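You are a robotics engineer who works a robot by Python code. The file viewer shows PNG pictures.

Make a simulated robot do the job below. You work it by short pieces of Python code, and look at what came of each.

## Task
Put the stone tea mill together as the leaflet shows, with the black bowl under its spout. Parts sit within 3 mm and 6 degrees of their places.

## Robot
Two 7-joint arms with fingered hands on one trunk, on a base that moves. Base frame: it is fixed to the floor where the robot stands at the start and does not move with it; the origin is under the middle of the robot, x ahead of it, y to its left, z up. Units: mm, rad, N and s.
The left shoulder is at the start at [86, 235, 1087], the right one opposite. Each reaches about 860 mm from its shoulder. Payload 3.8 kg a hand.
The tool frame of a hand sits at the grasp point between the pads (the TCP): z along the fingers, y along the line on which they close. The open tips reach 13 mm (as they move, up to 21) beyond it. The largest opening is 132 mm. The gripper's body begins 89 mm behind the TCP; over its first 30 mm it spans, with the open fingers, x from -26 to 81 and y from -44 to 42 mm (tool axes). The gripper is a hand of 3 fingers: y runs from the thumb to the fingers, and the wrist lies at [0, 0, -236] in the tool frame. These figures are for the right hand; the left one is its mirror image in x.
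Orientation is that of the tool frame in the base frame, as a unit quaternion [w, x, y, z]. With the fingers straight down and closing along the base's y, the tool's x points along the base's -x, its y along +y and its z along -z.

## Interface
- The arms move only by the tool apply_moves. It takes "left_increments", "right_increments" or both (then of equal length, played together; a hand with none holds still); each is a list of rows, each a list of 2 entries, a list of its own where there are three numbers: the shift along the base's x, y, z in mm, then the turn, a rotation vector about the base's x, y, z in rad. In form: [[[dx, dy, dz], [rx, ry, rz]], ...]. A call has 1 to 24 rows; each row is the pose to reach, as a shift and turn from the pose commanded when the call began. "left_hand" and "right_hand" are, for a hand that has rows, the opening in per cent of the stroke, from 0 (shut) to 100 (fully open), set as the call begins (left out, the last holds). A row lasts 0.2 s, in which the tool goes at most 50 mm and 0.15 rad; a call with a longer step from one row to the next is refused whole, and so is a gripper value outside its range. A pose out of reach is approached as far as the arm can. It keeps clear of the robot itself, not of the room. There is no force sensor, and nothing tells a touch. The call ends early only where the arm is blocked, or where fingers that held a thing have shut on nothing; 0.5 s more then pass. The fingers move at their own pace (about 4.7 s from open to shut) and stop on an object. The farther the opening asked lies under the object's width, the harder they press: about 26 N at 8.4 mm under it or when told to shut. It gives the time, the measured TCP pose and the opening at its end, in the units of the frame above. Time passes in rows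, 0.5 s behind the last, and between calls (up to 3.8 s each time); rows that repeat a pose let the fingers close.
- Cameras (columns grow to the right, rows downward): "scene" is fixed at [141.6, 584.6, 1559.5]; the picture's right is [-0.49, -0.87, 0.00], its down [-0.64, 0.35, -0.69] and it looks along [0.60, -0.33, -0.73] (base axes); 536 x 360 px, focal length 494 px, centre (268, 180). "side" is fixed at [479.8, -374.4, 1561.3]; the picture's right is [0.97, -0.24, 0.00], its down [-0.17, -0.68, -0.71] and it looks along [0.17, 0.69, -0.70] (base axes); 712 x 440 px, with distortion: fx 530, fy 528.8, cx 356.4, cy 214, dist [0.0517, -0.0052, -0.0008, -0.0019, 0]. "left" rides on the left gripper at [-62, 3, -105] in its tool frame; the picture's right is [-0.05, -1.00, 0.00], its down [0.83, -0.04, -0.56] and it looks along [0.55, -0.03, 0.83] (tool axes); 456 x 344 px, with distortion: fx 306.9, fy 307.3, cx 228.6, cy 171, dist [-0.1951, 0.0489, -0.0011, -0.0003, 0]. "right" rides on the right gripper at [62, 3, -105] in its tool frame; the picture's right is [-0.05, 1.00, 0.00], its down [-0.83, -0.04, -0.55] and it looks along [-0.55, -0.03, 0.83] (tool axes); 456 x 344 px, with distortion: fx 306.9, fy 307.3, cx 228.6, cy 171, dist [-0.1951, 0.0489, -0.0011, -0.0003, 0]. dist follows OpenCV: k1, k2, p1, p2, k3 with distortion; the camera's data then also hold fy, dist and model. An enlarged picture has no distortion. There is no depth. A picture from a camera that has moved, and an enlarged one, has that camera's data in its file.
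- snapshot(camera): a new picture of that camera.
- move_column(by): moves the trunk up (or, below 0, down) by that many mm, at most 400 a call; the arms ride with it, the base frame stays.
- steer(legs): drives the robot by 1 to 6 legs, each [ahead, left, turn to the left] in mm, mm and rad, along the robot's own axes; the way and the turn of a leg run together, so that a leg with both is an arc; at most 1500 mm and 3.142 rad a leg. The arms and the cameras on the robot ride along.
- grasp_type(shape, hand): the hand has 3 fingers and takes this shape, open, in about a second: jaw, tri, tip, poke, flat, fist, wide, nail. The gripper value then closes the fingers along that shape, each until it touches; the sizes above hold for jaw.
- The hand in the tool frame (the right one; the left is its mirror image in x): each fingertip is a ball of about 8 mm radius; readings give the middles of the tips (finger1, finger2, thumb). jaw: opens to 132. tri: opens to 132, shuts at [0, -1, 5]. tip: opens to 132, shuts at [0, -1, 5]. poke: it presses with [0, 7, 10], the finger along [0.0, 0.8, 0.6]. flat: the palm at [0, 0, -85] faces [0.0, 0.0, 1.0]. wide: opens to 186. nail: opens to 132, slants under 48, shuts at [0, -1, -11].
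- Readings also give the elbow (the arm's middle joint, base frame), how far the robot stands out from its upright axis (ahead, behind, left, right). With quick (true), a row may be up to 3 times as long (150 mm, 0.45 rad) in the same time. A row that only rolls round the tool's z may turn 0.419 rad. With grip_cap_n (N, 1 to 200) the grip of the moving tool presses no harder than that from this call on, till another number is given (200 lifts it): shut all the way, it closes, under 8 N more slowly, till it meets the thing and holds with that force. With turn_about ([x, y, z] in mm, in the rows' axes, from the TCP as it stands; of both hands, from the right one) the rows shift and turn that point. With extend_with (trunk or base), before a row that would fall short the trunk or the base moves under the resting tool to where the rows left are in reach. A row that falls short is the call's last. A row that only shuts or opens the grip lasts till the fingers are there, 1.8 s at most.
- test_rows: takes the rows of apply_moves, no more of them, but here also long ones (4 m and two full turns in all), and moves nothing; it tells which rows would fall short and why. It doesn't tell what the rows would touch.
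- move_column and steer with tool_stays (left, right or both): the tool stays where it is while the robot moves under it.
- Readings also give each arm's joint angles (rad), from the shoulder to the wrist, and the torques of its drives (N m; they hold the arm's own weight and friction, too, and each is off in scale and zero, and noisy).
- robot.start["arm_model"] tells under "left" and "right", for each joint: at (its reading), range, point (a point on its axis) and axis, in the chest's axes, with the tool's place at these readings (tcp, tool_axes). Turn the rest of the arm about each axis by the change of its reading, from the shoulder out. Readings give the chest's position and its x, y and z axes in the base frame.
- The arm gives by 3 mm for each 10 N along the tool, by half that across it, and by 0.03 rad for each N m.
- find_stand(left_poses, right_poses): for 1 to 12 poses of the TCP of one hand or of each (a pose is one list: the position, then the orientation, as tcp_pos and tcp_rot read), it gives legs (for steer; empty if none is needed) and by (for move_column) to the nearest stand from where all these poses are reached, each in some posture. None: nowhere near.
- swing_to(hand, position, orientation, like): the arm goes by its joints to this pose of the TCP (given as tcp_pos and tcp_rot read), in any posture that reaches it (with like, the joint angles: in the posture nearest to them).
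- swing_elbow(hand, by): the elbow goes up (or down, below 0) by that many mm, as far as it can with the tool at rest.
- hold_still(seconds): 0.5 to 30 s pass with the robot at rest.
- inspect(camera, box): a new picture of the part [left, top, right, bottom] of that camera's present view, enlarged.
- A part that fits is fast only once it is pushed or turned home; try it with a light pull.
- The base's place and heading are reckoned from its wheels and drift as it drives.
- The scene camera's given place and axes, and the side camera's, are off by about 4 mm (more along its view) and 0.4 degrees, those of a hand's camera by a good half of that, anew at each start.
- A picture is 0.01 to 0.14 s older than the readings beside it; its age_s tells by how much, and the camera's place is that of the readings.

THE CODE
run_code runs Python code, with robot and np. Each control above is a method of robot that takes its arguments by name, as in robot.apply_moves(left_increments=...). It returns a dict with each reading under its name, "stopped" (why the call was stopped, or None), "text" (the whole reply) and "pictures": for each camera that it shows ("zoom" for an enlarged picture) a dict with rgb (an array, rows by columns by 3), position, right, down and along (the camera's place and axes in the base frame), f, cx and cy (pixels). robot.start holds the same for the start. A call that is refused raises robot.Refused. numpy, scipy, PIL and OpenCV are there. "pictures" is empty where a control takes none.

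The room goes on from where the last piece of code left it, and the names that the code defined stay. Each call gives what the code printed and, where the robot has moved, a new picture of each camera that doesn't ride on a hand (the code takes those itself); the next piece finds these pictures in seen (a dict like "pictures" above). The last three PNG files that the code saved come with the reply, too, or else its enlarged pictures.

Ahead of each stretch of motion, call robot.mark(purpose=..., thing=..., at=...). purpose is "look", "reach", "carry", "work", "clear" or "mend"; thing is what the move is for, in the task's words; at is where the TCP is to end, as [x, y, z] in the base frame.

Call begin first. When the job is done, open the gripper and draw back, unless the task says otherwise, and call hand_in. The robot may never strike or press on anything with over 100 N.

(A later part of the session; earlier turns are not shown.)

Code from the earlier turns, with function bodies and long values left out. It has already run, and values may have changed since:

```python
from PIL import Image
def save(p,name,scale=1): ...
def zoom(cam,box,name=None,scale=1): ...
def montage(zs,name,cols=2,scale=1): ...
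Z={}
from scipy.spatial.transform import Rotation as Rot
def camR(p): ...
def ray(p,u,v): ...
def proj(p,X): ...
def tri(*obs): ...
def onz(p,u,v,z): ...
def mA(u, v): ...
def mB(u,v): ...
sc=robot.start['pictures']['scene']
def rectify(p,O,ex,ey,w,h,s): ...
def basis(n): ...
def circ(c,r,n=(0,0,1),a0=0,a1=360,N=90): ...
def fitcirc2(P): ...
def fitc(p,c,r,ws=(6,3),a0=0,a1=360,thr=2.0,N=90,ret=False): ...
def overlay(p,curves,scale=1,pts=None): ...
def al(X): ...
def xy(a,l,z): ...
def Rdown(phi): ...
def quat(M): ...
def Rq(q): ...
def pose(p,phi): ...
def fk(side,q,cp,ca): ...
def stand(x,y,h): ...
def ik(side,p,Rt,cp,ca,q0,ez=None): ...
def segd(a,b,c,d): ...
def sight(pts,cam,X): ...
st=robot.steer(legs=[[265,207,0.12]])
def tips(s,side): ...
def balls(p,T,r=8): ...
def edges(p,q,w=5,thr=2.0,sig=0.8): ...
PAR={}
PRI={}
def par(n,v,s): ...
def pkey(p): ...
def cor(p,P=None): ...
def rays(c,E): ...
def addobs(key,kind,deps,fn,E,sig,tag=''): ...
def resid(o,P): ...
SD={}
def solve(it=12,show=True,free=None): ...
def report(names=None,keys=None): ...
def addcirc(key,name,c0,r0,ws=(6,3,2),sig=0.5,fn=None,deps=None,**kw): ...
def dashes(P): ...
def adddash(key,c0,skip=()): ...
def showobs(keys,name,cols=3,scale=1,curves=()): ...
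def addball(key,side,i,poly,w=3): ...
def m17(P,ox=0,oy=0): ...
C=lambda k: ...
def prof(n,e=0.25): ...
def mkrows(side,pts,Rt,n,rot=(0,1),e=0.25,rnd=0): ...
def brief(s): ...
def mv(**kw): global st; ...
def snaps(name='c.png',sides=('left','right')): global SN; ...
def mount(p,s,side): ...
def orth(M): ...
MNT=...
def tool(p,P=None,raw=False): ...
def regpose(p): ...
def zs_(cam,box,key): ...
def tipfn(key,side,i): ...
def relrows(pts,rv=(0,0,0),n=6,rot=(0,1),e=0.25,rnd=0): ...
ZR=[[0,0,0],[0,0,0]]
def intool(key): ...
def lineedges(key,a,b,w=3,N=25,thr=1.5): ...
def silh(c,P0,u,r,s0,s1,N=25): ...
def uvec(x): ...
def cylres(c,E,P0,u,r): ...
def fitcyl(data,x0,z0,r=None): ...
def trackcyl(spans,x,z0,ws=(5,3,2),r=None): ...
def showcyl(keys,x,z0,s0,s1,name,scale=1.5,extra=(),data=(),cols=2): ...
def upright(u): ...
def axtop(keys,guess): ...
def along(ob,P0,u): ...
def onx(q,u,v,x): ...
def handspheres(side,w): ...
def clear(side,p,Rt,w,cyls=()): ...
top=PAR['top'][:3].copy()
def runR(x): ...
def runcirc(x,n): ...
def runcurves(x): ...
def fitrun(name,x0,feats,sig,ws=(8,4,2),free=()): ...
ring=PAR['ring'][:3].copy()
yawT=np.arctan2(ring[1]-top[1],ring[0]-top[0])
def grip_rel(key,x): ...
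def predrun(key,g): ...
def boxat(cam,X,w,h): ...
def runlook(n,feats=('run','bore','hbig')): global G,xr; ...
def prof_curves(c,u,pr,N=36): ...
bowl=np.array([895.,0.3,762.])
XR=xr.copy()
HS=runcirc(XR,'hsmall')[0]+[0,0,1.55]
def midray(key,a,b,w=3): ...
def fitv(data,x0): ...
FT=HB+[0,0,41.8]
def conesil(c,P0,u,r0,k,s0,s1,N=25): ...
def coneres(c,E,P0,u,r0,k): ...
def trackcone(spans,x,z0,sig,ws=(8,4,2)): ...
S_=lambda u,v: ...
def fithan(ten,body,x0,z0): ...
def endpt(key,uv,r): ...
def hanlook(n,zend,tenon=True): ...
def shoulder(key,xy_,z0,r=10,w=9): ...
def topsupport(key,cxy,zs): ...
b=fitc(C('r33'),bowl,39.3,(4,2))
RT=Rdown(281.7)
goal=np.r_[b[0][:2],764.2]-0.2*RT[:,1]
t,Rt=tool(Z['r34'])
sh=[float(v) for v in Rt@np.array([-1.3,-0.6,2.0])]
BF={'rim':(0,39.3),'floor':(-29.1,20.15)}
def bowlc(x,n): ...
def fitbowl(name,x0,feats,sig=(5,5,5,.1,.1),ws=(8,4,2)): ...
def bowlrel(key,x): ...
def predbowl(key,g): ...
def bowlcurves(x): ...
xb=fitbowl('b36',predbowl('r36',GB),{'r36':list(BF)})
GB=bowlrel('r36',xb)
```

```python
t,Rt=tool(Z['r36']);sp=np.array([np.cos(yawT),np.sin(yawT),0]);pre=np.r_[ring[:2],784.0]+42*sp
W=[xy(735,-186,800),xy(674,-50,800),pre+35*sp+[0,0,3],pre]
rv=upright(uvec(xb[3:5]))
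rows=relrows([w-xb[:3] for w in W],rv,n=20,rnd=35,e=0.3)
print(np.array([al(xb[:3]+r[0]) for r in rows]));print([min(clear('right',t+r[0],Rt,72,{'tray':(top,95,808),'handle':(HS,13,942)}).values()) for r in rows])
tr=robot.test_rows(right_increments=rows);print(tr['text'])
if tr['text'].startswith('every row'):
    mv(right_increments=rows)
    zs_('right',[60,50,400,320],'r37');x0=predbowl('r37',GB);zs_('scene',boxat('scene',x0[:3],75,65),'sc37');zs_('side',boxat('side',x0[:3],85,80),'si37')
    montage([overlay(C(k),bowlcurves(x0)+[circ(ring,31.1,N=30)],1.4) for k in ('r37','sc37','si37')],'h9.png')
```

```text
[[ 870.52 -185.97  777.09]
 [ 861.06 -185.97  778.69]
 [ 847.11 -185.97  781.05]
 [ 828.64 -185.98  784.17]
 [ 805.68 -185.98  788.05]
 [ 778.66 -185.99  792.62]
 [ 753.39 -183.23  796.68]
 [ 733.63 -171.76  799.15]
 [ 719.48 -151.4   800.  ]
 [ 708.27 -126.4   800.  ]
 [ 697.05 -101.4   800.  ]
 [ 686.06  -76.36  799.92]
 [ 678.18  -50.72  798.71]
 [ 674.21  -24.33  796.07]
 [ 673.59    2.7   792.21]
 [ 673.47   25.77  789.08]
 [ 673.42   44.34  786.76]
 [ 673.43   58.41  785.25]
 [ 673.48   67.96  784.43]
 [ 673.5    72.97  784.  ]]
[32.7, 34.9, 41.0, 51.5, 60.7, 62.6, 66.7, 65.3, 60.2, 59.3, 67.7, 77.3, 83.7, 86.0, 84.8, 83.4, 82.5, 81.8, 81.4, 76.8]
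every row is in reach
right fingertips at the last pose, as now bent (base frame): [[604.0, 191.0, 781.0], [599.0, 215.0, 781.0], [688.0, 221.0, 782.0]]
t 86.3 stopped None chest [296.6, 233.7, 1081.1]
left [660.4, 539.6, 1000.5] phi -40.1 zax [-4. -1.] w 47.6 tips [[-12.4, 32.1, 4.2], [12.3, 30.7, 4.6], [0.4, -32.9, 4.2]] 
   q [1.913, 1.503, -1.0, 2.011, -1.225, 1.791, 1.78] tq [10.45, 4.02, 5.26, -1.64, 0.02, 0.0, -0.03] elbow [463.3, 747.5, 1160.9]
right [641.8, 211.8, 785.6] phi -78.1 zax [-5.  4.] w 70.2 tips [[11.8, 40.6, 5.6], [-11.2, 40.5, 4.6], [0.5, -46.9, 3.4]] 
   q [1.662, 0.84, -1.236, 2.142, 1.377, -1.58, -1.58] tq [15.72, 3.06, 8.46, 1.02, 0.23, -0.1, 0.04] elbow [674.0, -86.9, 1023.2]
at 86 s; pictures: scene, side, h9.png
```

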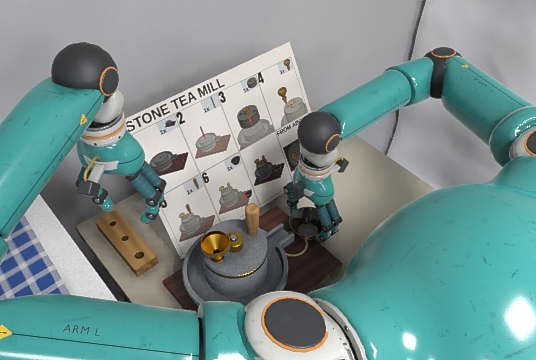

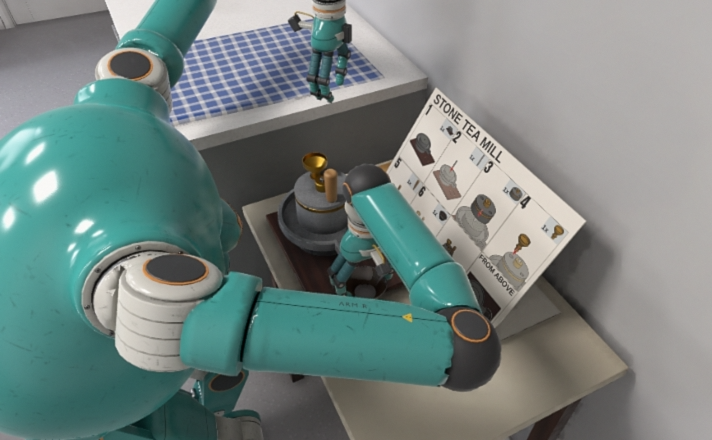

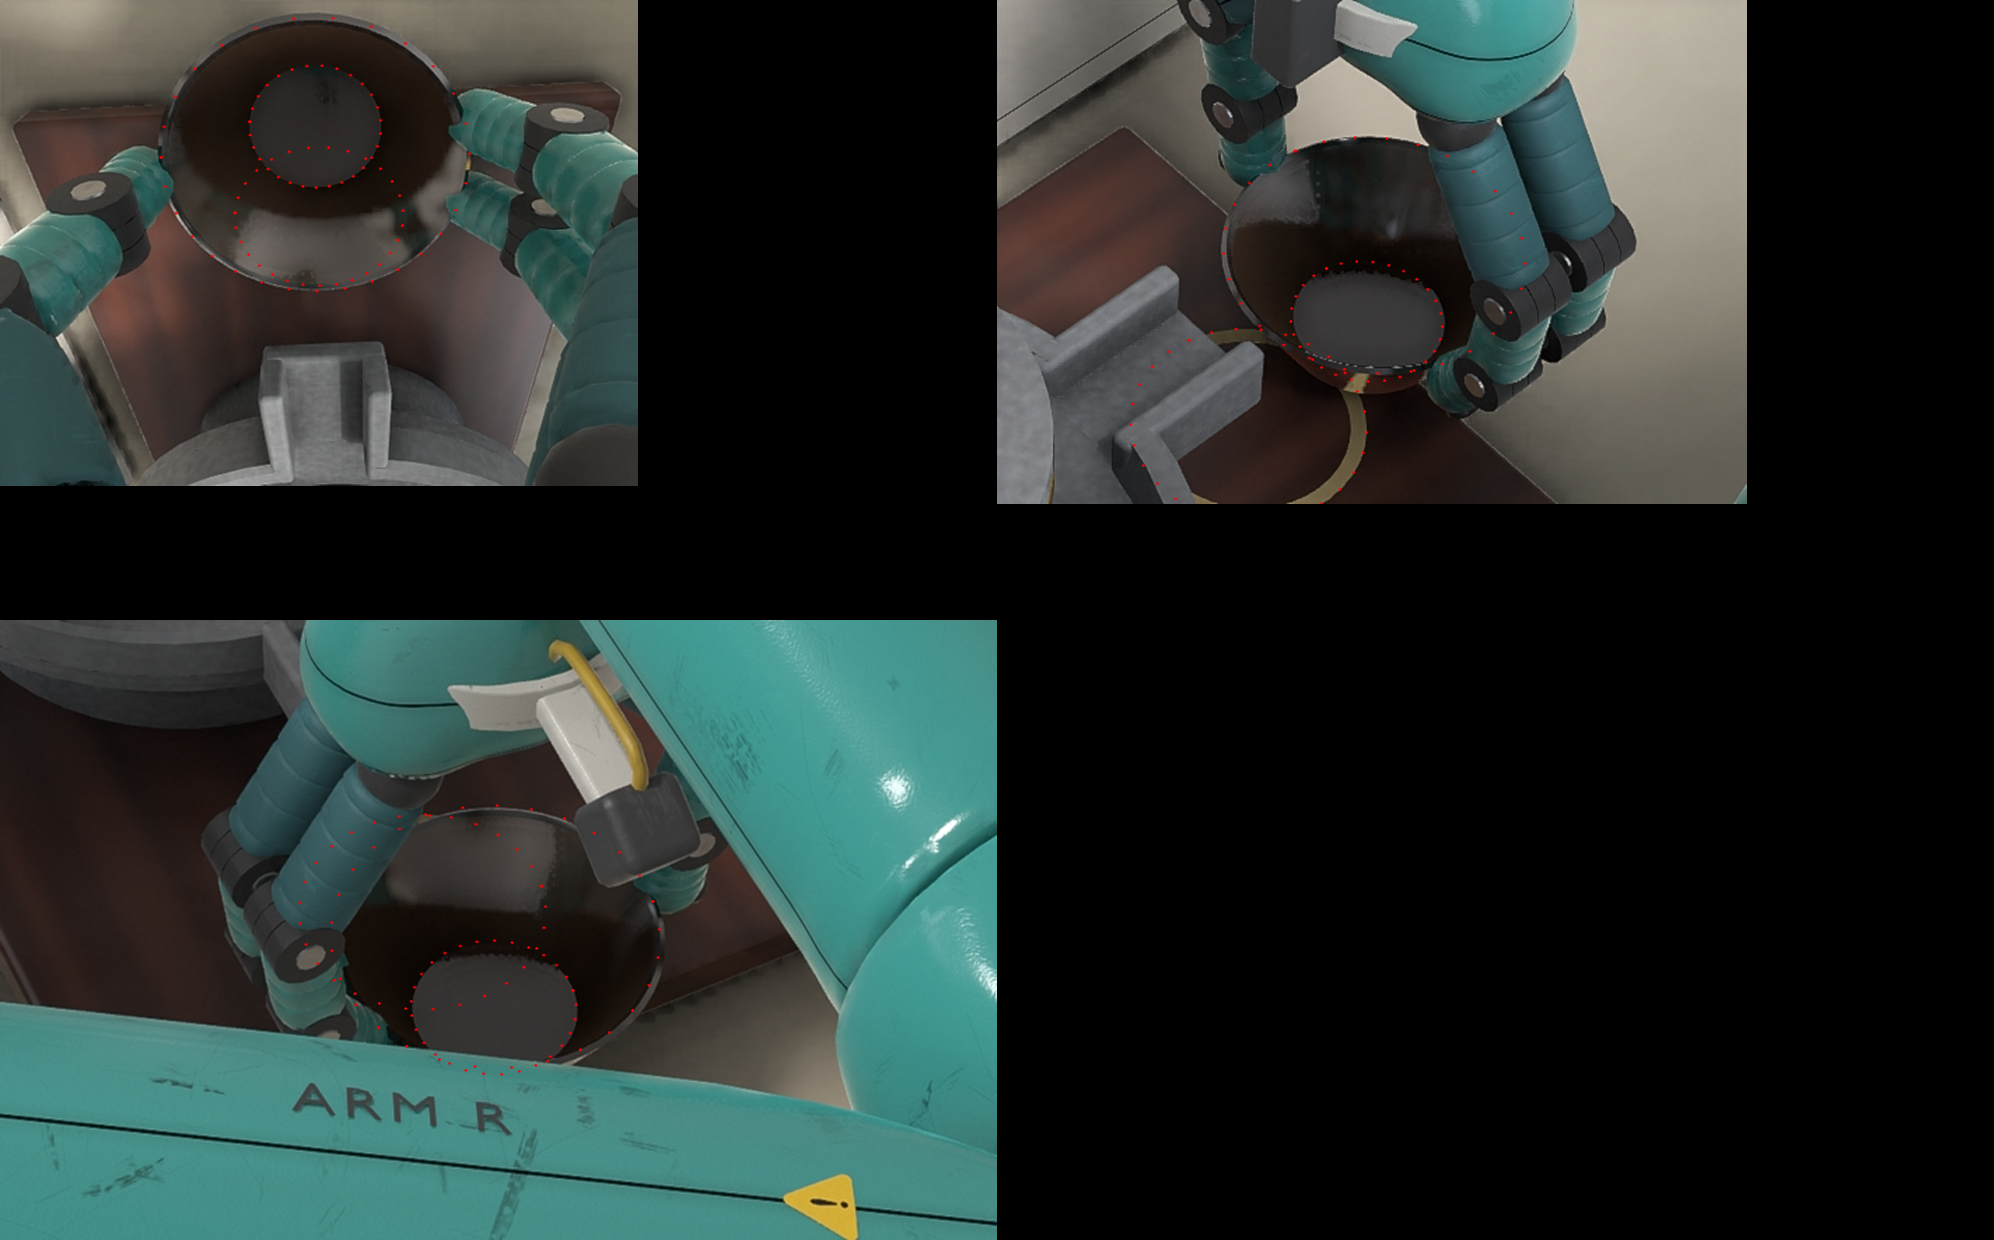

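```python
xb=fitbowl('b37',x0,{'r37':list(BF),'sc37':list(BF),'si37':list(BF)},ws=(4,3,2));GB=bowlrel('r37',xb);report(['ring'],['r37','sc37','si37'])
print('ring now',fitc(C('sc37'),ring,31.1,(2,1.5),a0=130,a1=250))
u=uvec(xb[3:5]);base=xb[:3]-33*u;D=np.r_[ring[:2],745.3+2.2]-base;print(base,D)
if np.linalg.norm(xb[3:5])<0.04 and xb[2]<786:
    mv(right_increments=relrows([[D[0]*.3,D[1]*.3,D[2]*.6],D],upright(u),n=6,rot=(0,.4)),turn_about=[0,0,-34])
    zs_('right',[60,50,400,320],'r38');x0=predbowl('r38',GB);zs_('scene',boxat('scene',x0[:3]-[0,0,10],70,60),'sc38');zs_('side',boxat('side',x0[:3]-[0,0,10],80,72),'si38')
    xb=fitbowl('b38',x0,{'r38':list(BF),'sc38':list(BF),'si38':list(BF)},ws=(4,3,2));GB=bowlrel('r38',xb)
    base=xb[:3]-33*uvec(xb[3:5]);print('base - ring',base-ring)
    montage([overlay(C(k),bowlcurves(xb)+[circ(ring,31.1,N=30)],1.4) for k in ('r38','sc38','si38')],'i1.png')
```

```text
b37 [643.24 211.17 784.55] tilt [14.38  7.75] sd [0.11 0.1  0.11 3.52 3.12]
in tool [-0.34 -1.59  1.34] [  -9.48  -11.69 -999.89]
ring [635.1  252.53 745.47  31.11] +- [0.29 0.29 0.85 0.05]
r37/rim:0.25(62) r37/floor:0.05(72) sc37/rim:0.49(45) sc37/floor:0.06(50) si37/rim:0.32(47) si37/floor:0.12(59)
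ring now (array([634.94, 252.61, 745.47]), np.float64(31.06), np.float64(0.03), 44)
[642.77 210.91 751.55] [-7.66 41.62 -4.05]
t 87.8 stopped None chest [296.6, 233.8, 1081.1]
left [660.4, 539.6, 1000.4] phi -40.1 zax [-4. -1.] w 47.6 tips [[-12.4, 32.1, 4.2], [12.3, 30.7, 4.6], [0.4, -32.9, 4.2]] 
   q [1.913, 1.503, -1.002, 2.011, -1.225, 1.791, 1.78] tq [10.5, 3.25, 5.38, -1.62, 0.04, 0.01, -0.02] elbow [463.3, 747.5, 1160.9]
right [633.4, 252.6, 782.8] phi -78.1 zax [6. 8.] w 70.2 tips [[11.8, 40.6, 5.6], [-11.2, 40.5, 4.6], [0.5, -46.9, 3.4]] 
   q [1.691, 0.703, -1.257, 2.072, 1.346, -1.595, -1.515] tq [16.18, 2.19, 8.54, 1.06, 0.12, -0.1, 0.1] elbow [680.9, -46.3, 1016.0]
b38 [634.84 253.49 780.31] tilt [13.8  11.42] sd [0.11 0.11 0.11 3.43 3.26]
in tool [-0.59 -1.91  1.94] [ -13.86  -23.1  -999.64]
base - ring [-0.72  0.58  1.84]
at 88 s; pictures: scene, side, i1.png
```

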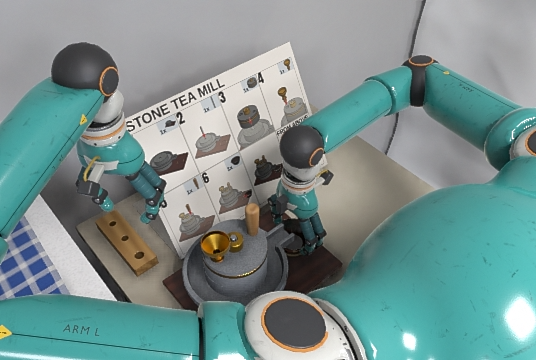

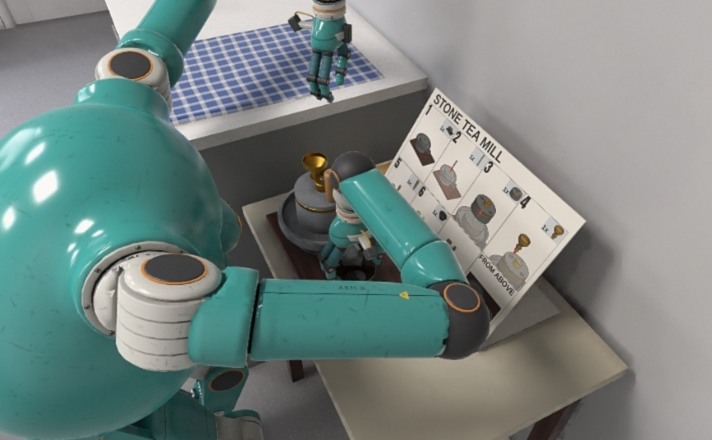

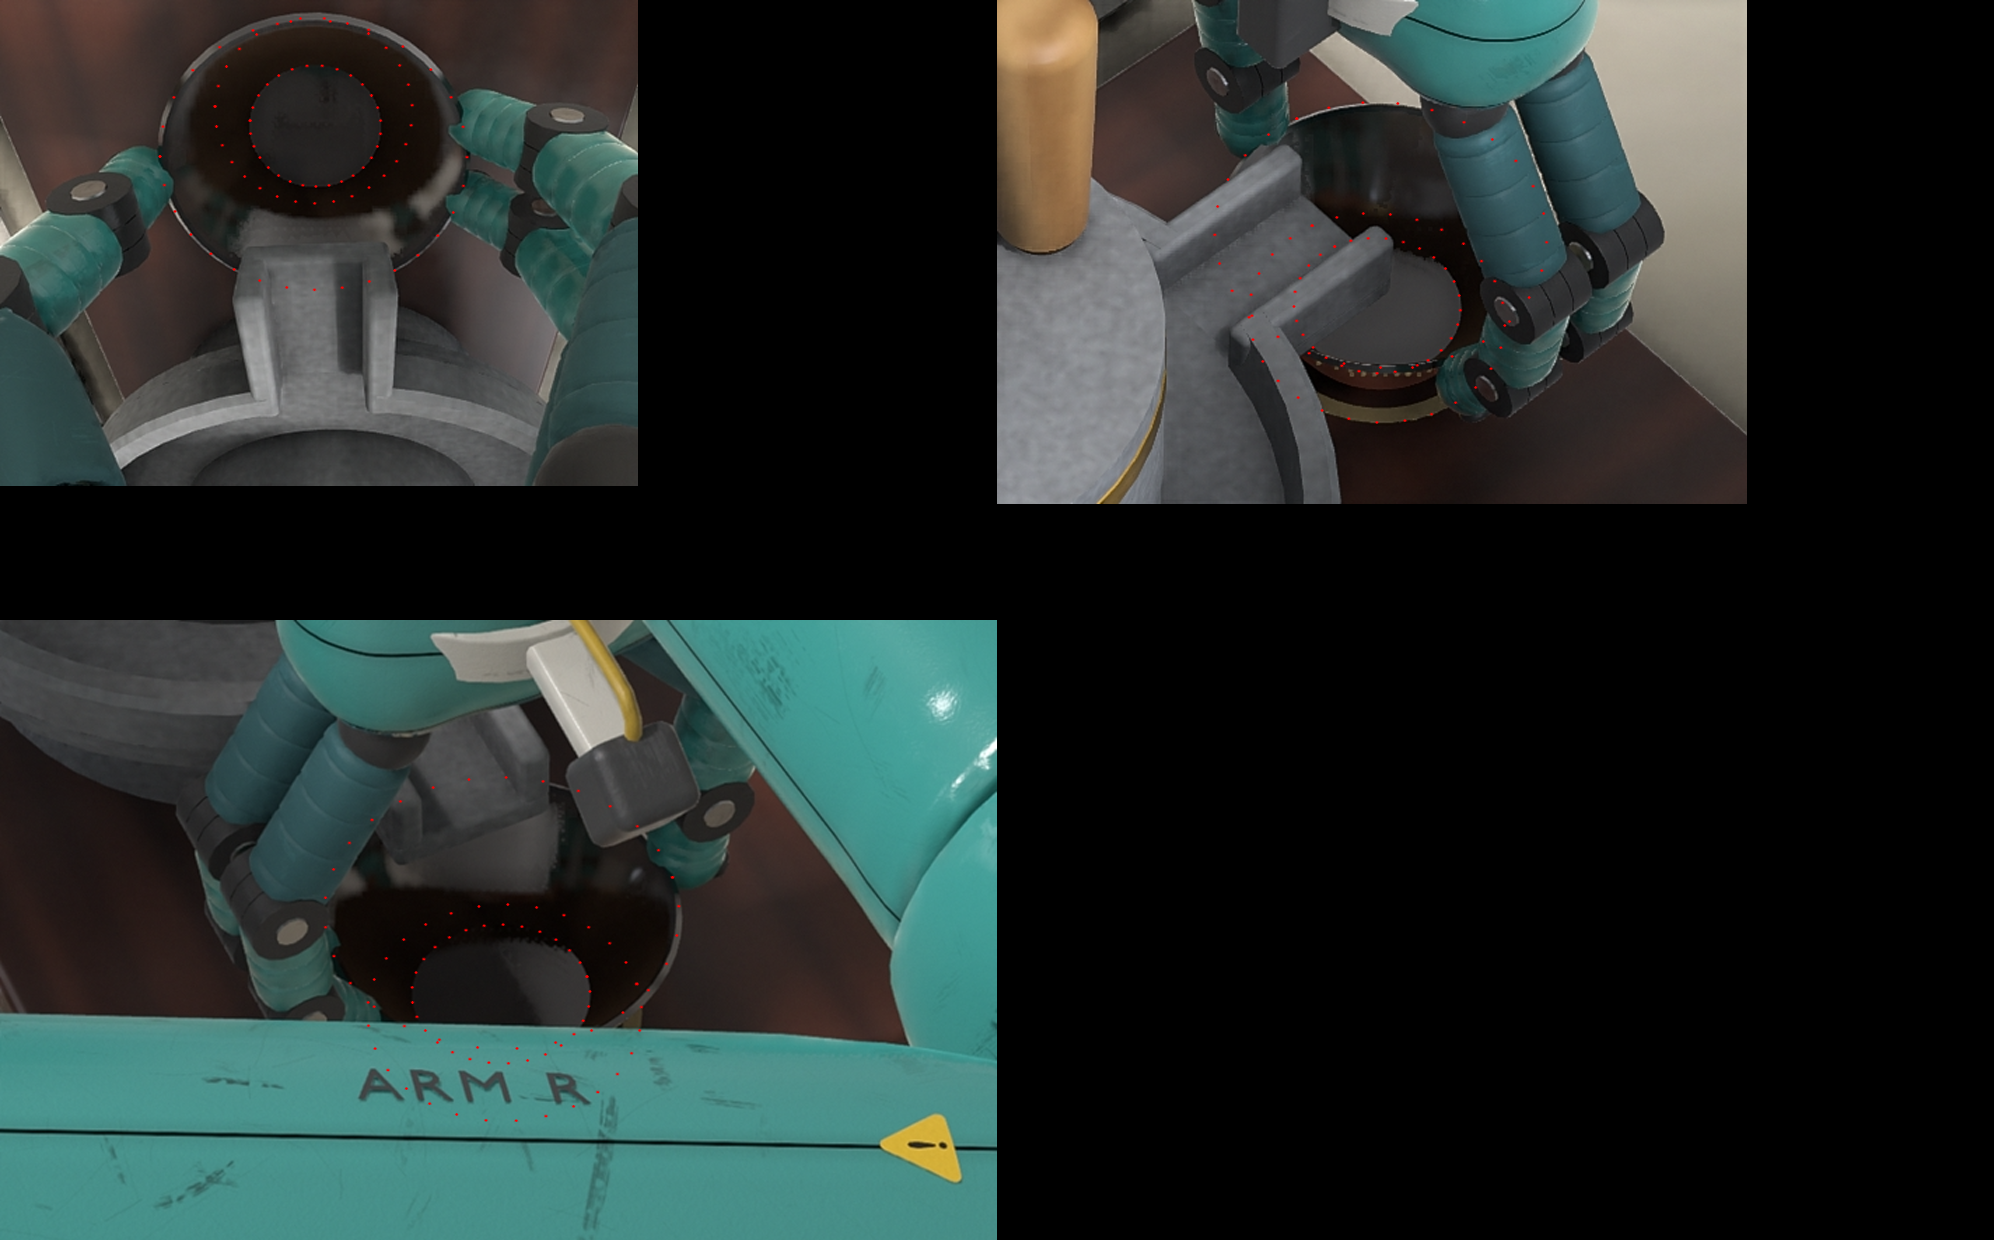

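```python
mv(right_increments=[[[0.5,-0.5,-1.6],[0,0,0]],[[0.5,-0.5,-3.2],[0,0,0]]])
robot.mark(purpose='clear',thing='black bowl',at=[640,110,900])
mv(right_increments=[ZR],right_hand=76)
zs_('right',[60,50,400,320],'r39');x0=np.r_[ring[:2],778.2,0,0];zs_('scene',boxat('scene',x0[:3]-[0,0,10],70,60),'sc39');zs_('side',boxat('side',x0[:3]-[0,0,10],80,72),'si39')
xb=fitbowl('b39',x0,{'r39':list(BF),'sc39':list(BF),'si39':list(BF)},ws=(6,3,2));GB=bowlrel('r39',xb)
print('base - ring',xb[:3]-33*uvec(xb[3:5])-ring)
montage([overlay(C(k),bowlcurves(x0),1.4) for k in ('r39','sc39','si39')],'i2.png')
```

```text
t 88.4 stopped None chest [296.6, 233.7, 1081.2]
left [660.3, 539.6, 1000.5] phi -40.1 zax [-3. -1.] w 47.6 tips [[-12.4, 32.1, 4.2], [12.3, 30.7, 4.6], [0.4, -32.9, 4.2]] 
   q [1.913, 1.503, -1.0, 2.011, -1.225, 1.791, 1.78] tq [10.52, 3.78, 5.31, -1.8, 0.02, 0.01, 0.0] elbow [463.3, 747.5, 1160.9]
right [634.7, 252.1, 778.6] phi -78.1 zax [8. 9.] w 70.2 tips [[11.8, 40.6, 5.6], [-11.2, 40.5, 4.6], [0.5, -46.9, 3.4]] 
   q [1.686, 0.707, -1.26, 2.075, 1.34, -1.592, -1.517] tq [14.52, 2.65, 7.59, 1.44, 0.24, -0.14, 0.06] elbow [681.2, -45.8, 1011.8]
t 89.9 stopped None chest [296.6, 233.8, 1081.1]
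left [660.3, 539.7, 1000.5] phi -40.1 zax [-3. -1.] w 47.6 tips [[-12.4, 32.1, 4.2], [12.3, 30.7, 4.6], [0.4, -32.9, 4.2]] 
   q [1.913, 1.503, -1.0, 2.011, -1.225, 1.791, 1.78] tq [10.76, 3.24, 5.37, -1.68, 0.01, 0.03, 0.01] elbow [463.3, 747.5, 1160.9]
right [634.4, 251.9, 778.2] phi -78.1 zax [8. 9.] w 96.8 tips [[11.7, 58.0, 4.9], [-12.1, 57.9, 5.0], [-0.7, -58.1, 4.2]] 
   q [1.684, 0.707, -1.26, 2.075, 1.34, -1.592, -1.517] tq [15.6, 2.2, 8.26, 1.15, 0.15, -0.11, 0.09] elbow [681.2, -45.8, 1011.8]
b39 [634.93 251.8  777.86] tilt [ 8.93 -0.18] sd [0.12 0.13 0.11 3.79 3.82]
in tool [-0.06 -2.12  0.85] [  -4.73  -16.11 -999.86]
base - ring [-0.46 -0.73 -0.6 ]
at 90 s; pictures: scene, side, i2.png
```

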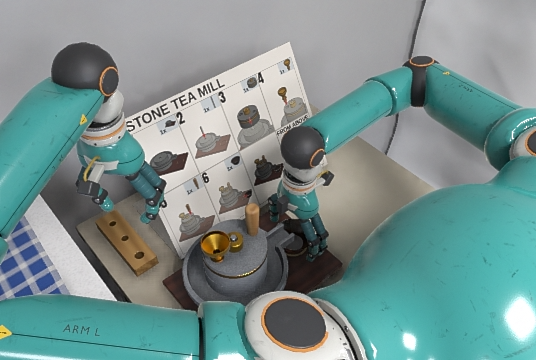

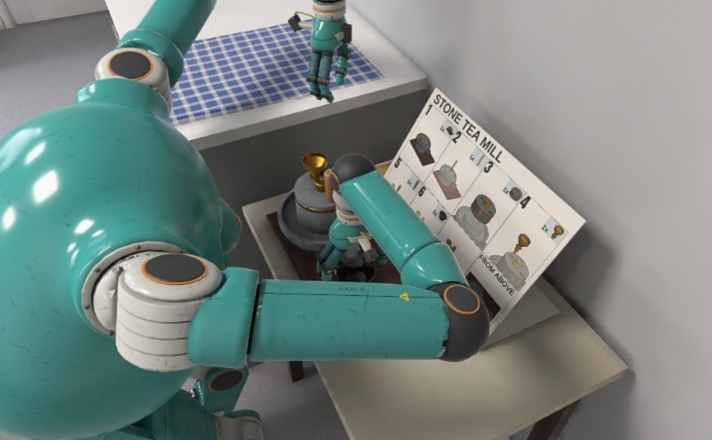

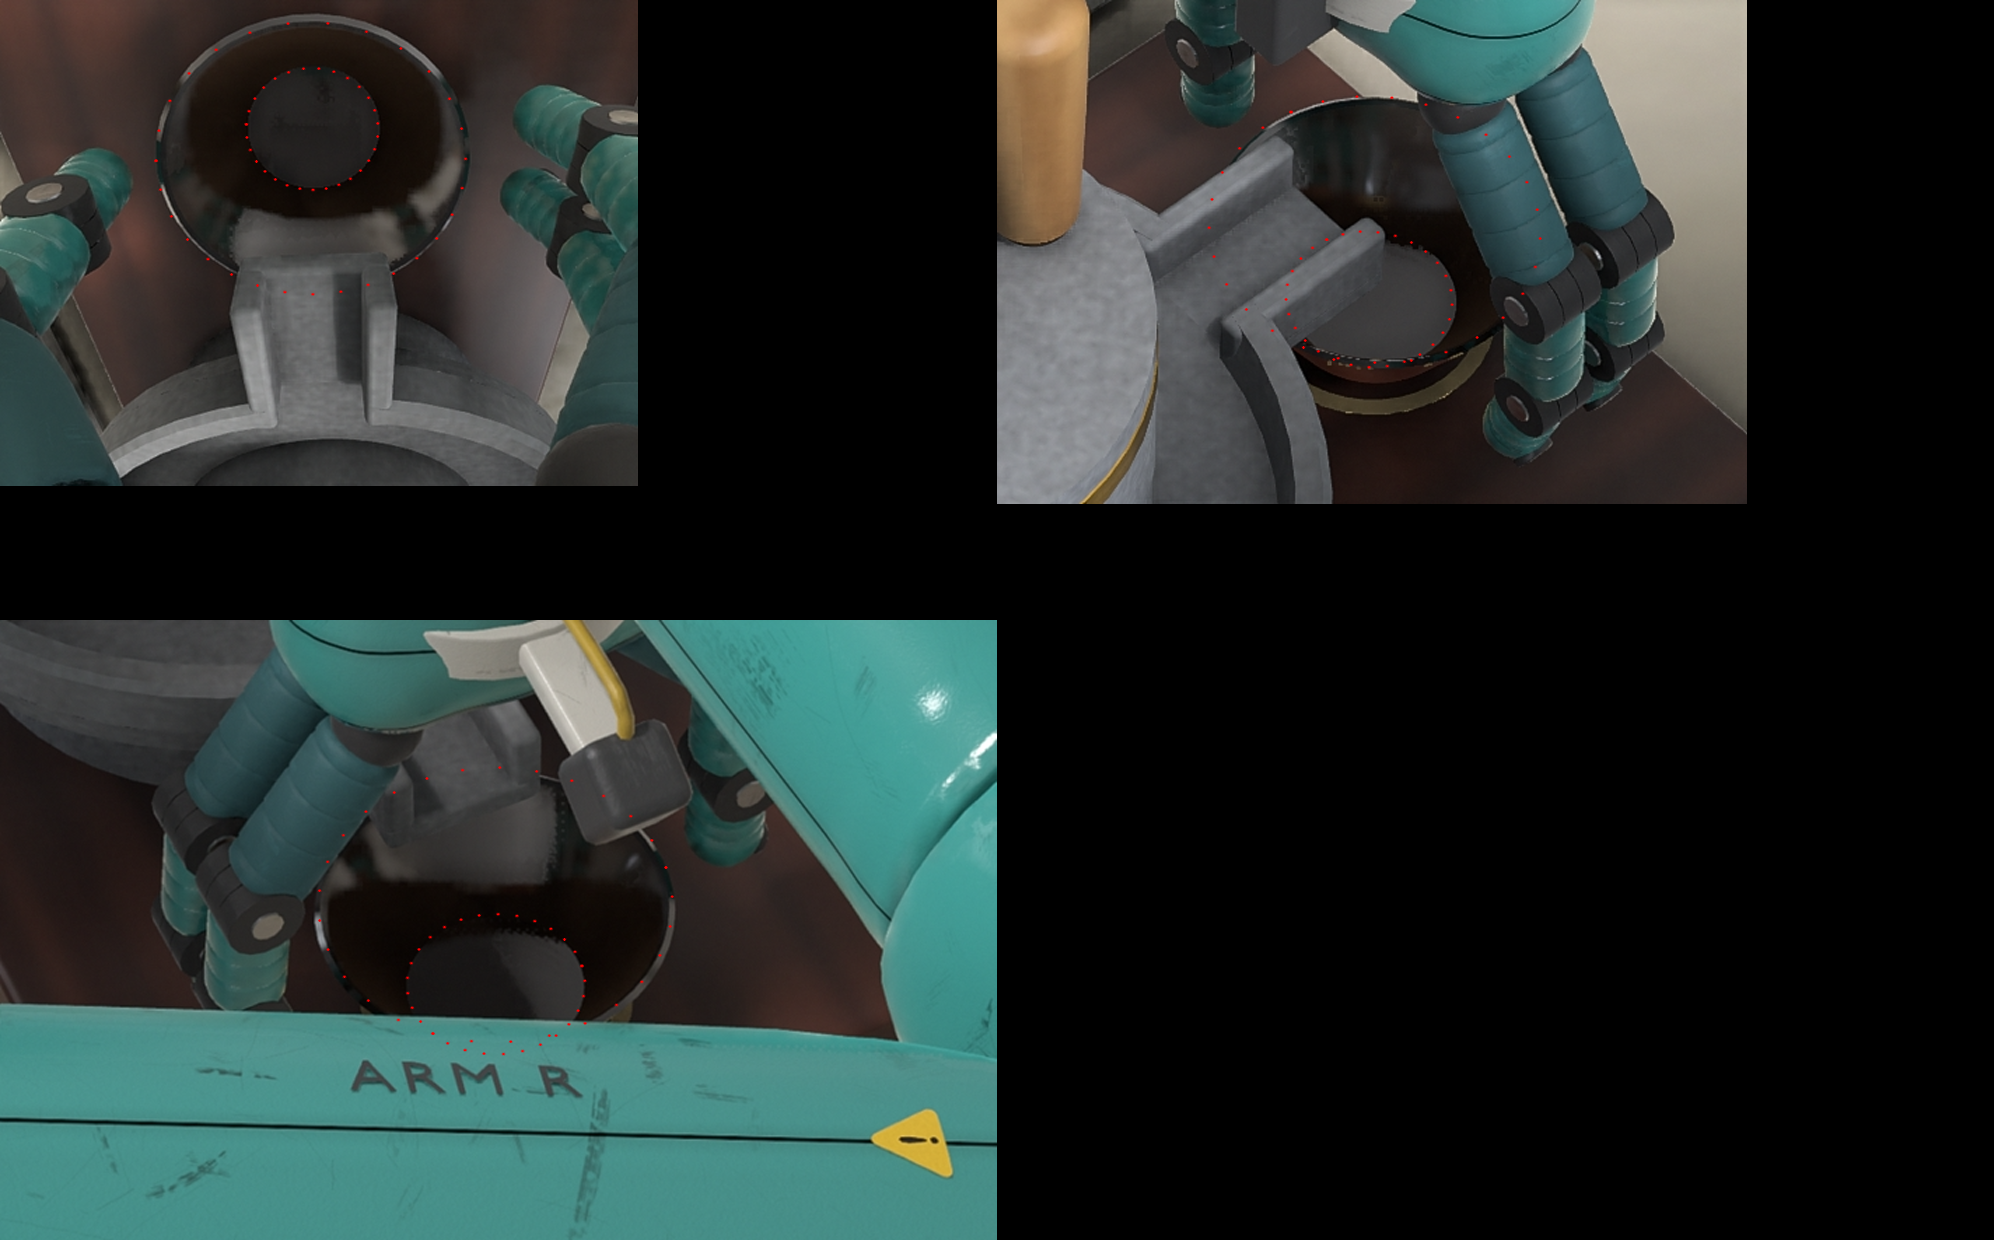

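```python
robot.mark(purpose='clear',thing='black bowl',at=[660,60,920])
p0=np.array(st['right_tcp_pos'])
mv(right_increments=mkrows('right',[p0+20*sp+[0,0,60],[660,60,920]],None,11,rnd=25,e=0.3))
zs_('side',boxat('side',XR[:3]+[0,0,15],85,85),'si40');zs_('scene',boxat('scene',XR[:3]+[0,0,15],85,80),'sc40')
zs_('scene',boxat('scene',x0[:3]-[0,0,10],70,60),'sc40b');zs_('side',boxat('side',x0[:3]-[0,0,10],80,72),'si40b')
xr=fitrun('run40',XR,{'sc40':['run'],'si40':['run']},[5,5,5,.1,.1,.01],ws=(4,2))
for k in ('si40','sc40'): print('funnel',fitc(C(k),FT,22.95,(3,1.5)),FT,'handle shoulder',shoulder(k,HS[:2],HS[2]+3,w=5)-HS[2])
print('axle',fitc(C('sc40'),top+[0,0,70],4.5,(3,2),N=40))
xh5,_=trackcone({'sc40':(-48,4,(0,1)),'si40':(-48,4,(0,1))},[*HS[:2],0,0,12.1,0.039],HS[2]+56,np.array([5,5,.05,.05,1,.02]),ws=(4,2));print(HS)
xb=fitbowl('b40',x0,{'sc40b':list(BF),'si40b':list(BF)},sig=(5,5,.3,.001,.001),ws=(4,2));print('ring',ring,fitc(C('si40b'),ring,31.1,(2,1.5),a0=190,a1=330))
montage([zoom('side',[255,135,425,325]),zoom('scene',[165,190,345,320])],'i3.png',2,1.4)
a=np.asarray(robot.snapshot(camera='scene')['pictures']['scene']['rgb'],float);Image.fromarray(((a+sc['rgb'])/2).astype(np.uint8)).resize((1072,720),Image.LANCZOS).save('i4.png')
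```

```text
t 92.7 stopped None chest [296.1, 234.2, 1082.2]
left [660.3, 539.7, 1000.4] phi -40.1 zax [-4. -1.] w 47.6 tips [[-12.4, 32.1, 4.2], [12.3, 30.7, 4.6], [0.4, -32.9, 4.2]] 
   q [1.909, 1.503, -1.004, 2.012, -1.227, 1.787, 1.778] tq [11.08, 2.81, 5.41, -1.65, 0.0, 0.05, -0.04] elbow [459.4, 751.8, 1164.8]
right [658.8, 59.7, 921.4] phi -78.1 zax [8. 9.] w 96.8 tips [[11.7, 58.0, 4.9], [-12.1, 57.9, 5.0], [-0.7, -58.1, 4.2]] 
   q [1.679, 1.433, -0.904, 2.32, 1.791, -1.662, -1.92] tq [11.85, 3.78, 7.46, -0.57, 0.13, -0.16, 0.11] elbow [589.6, -235.3, 1123.9]
run40 [605.7  393.98 871.18] tilt [-0.8  -1.38] yaw -78.46791861880003 sd [0.07 0.08 0.09 1.79 1.6  0.57]
top [605.69 394.65 825.17  57.03] +- [0.26 0.24 0.82 0.07]
sc40/run:0.07(75) si40/run:0.06(77)
funnel (array([598.07, 430.34, 912.95]), np.float64(22.91), np.float64(0.04), 71) [598.35 430.28 912.95] handle shoulder 4.100000000001387
funnel (array([598.31, 430.07, 912.95]), np.float64(22.93), np.float64(0.03), 82) [598.35 430.28 912.95] handle shoulder 4.000000000001364
axle (array([605.85, 394.57, 895.17]), np.float64(4.56), np.float64(0.05), 37)
[613.765, 354.1097, -0.0007, -0.0026, 12.0954, 0.0375] 0.06830102730265519
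[613.95 353.83 871.11]
b40 [634.69 251.73 778.15] tilt [0.46 0.16] sd [0.08 0.07 0.1  0.97 0.96]
ring [635.1  252.53 745.47] (array([635.45, 252.55, 745.47]), np.float64(31.37), np.float64(0.08), 64)
at 93 s; pictures: scene, side, i3.png, i4.png
```

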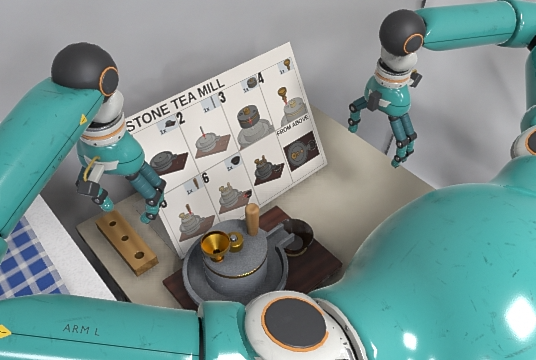

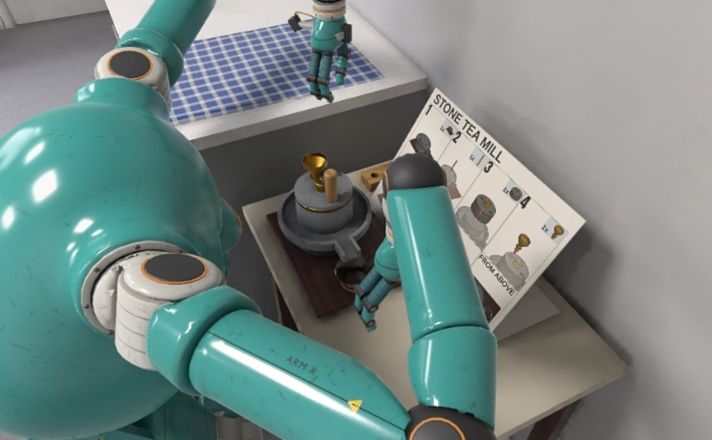

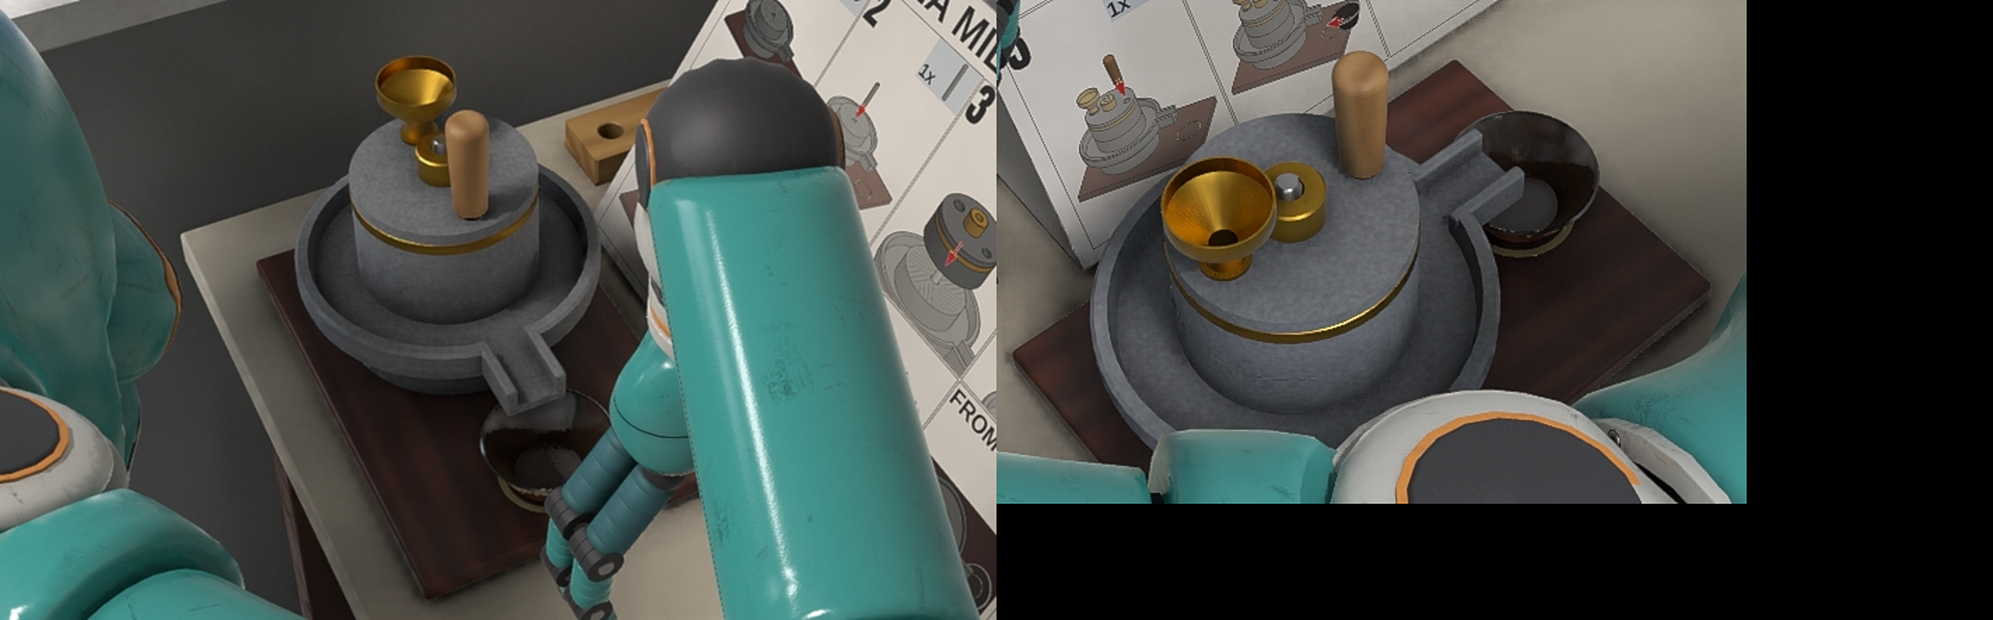

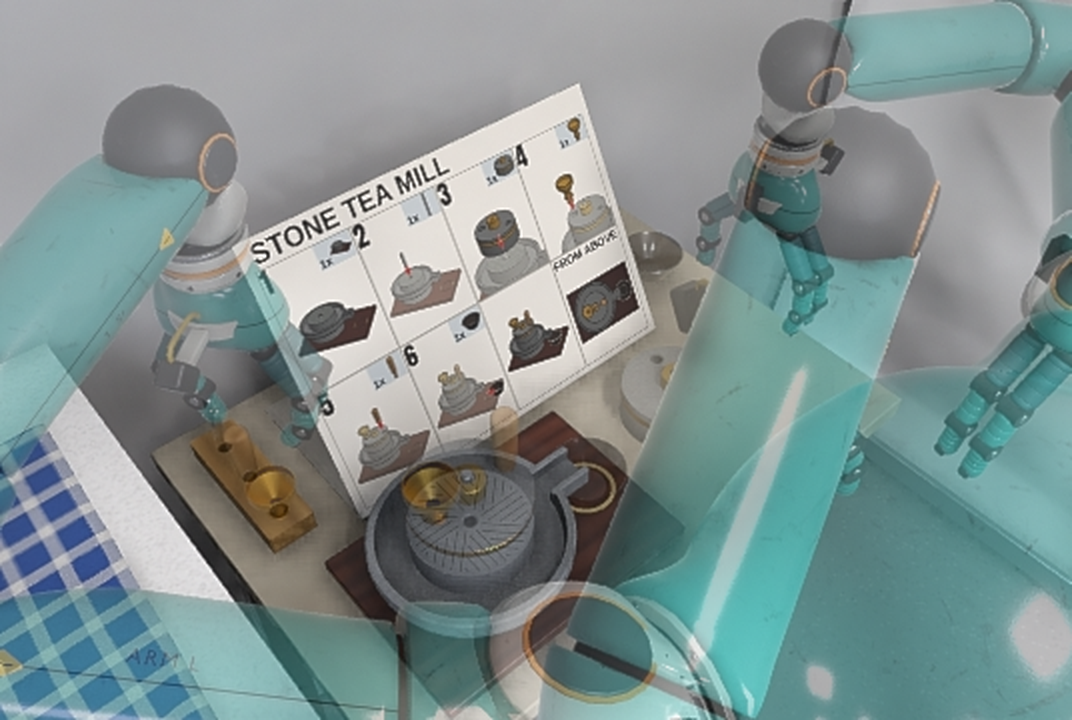

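Request:
hand_in()

```text
Handed in.
```

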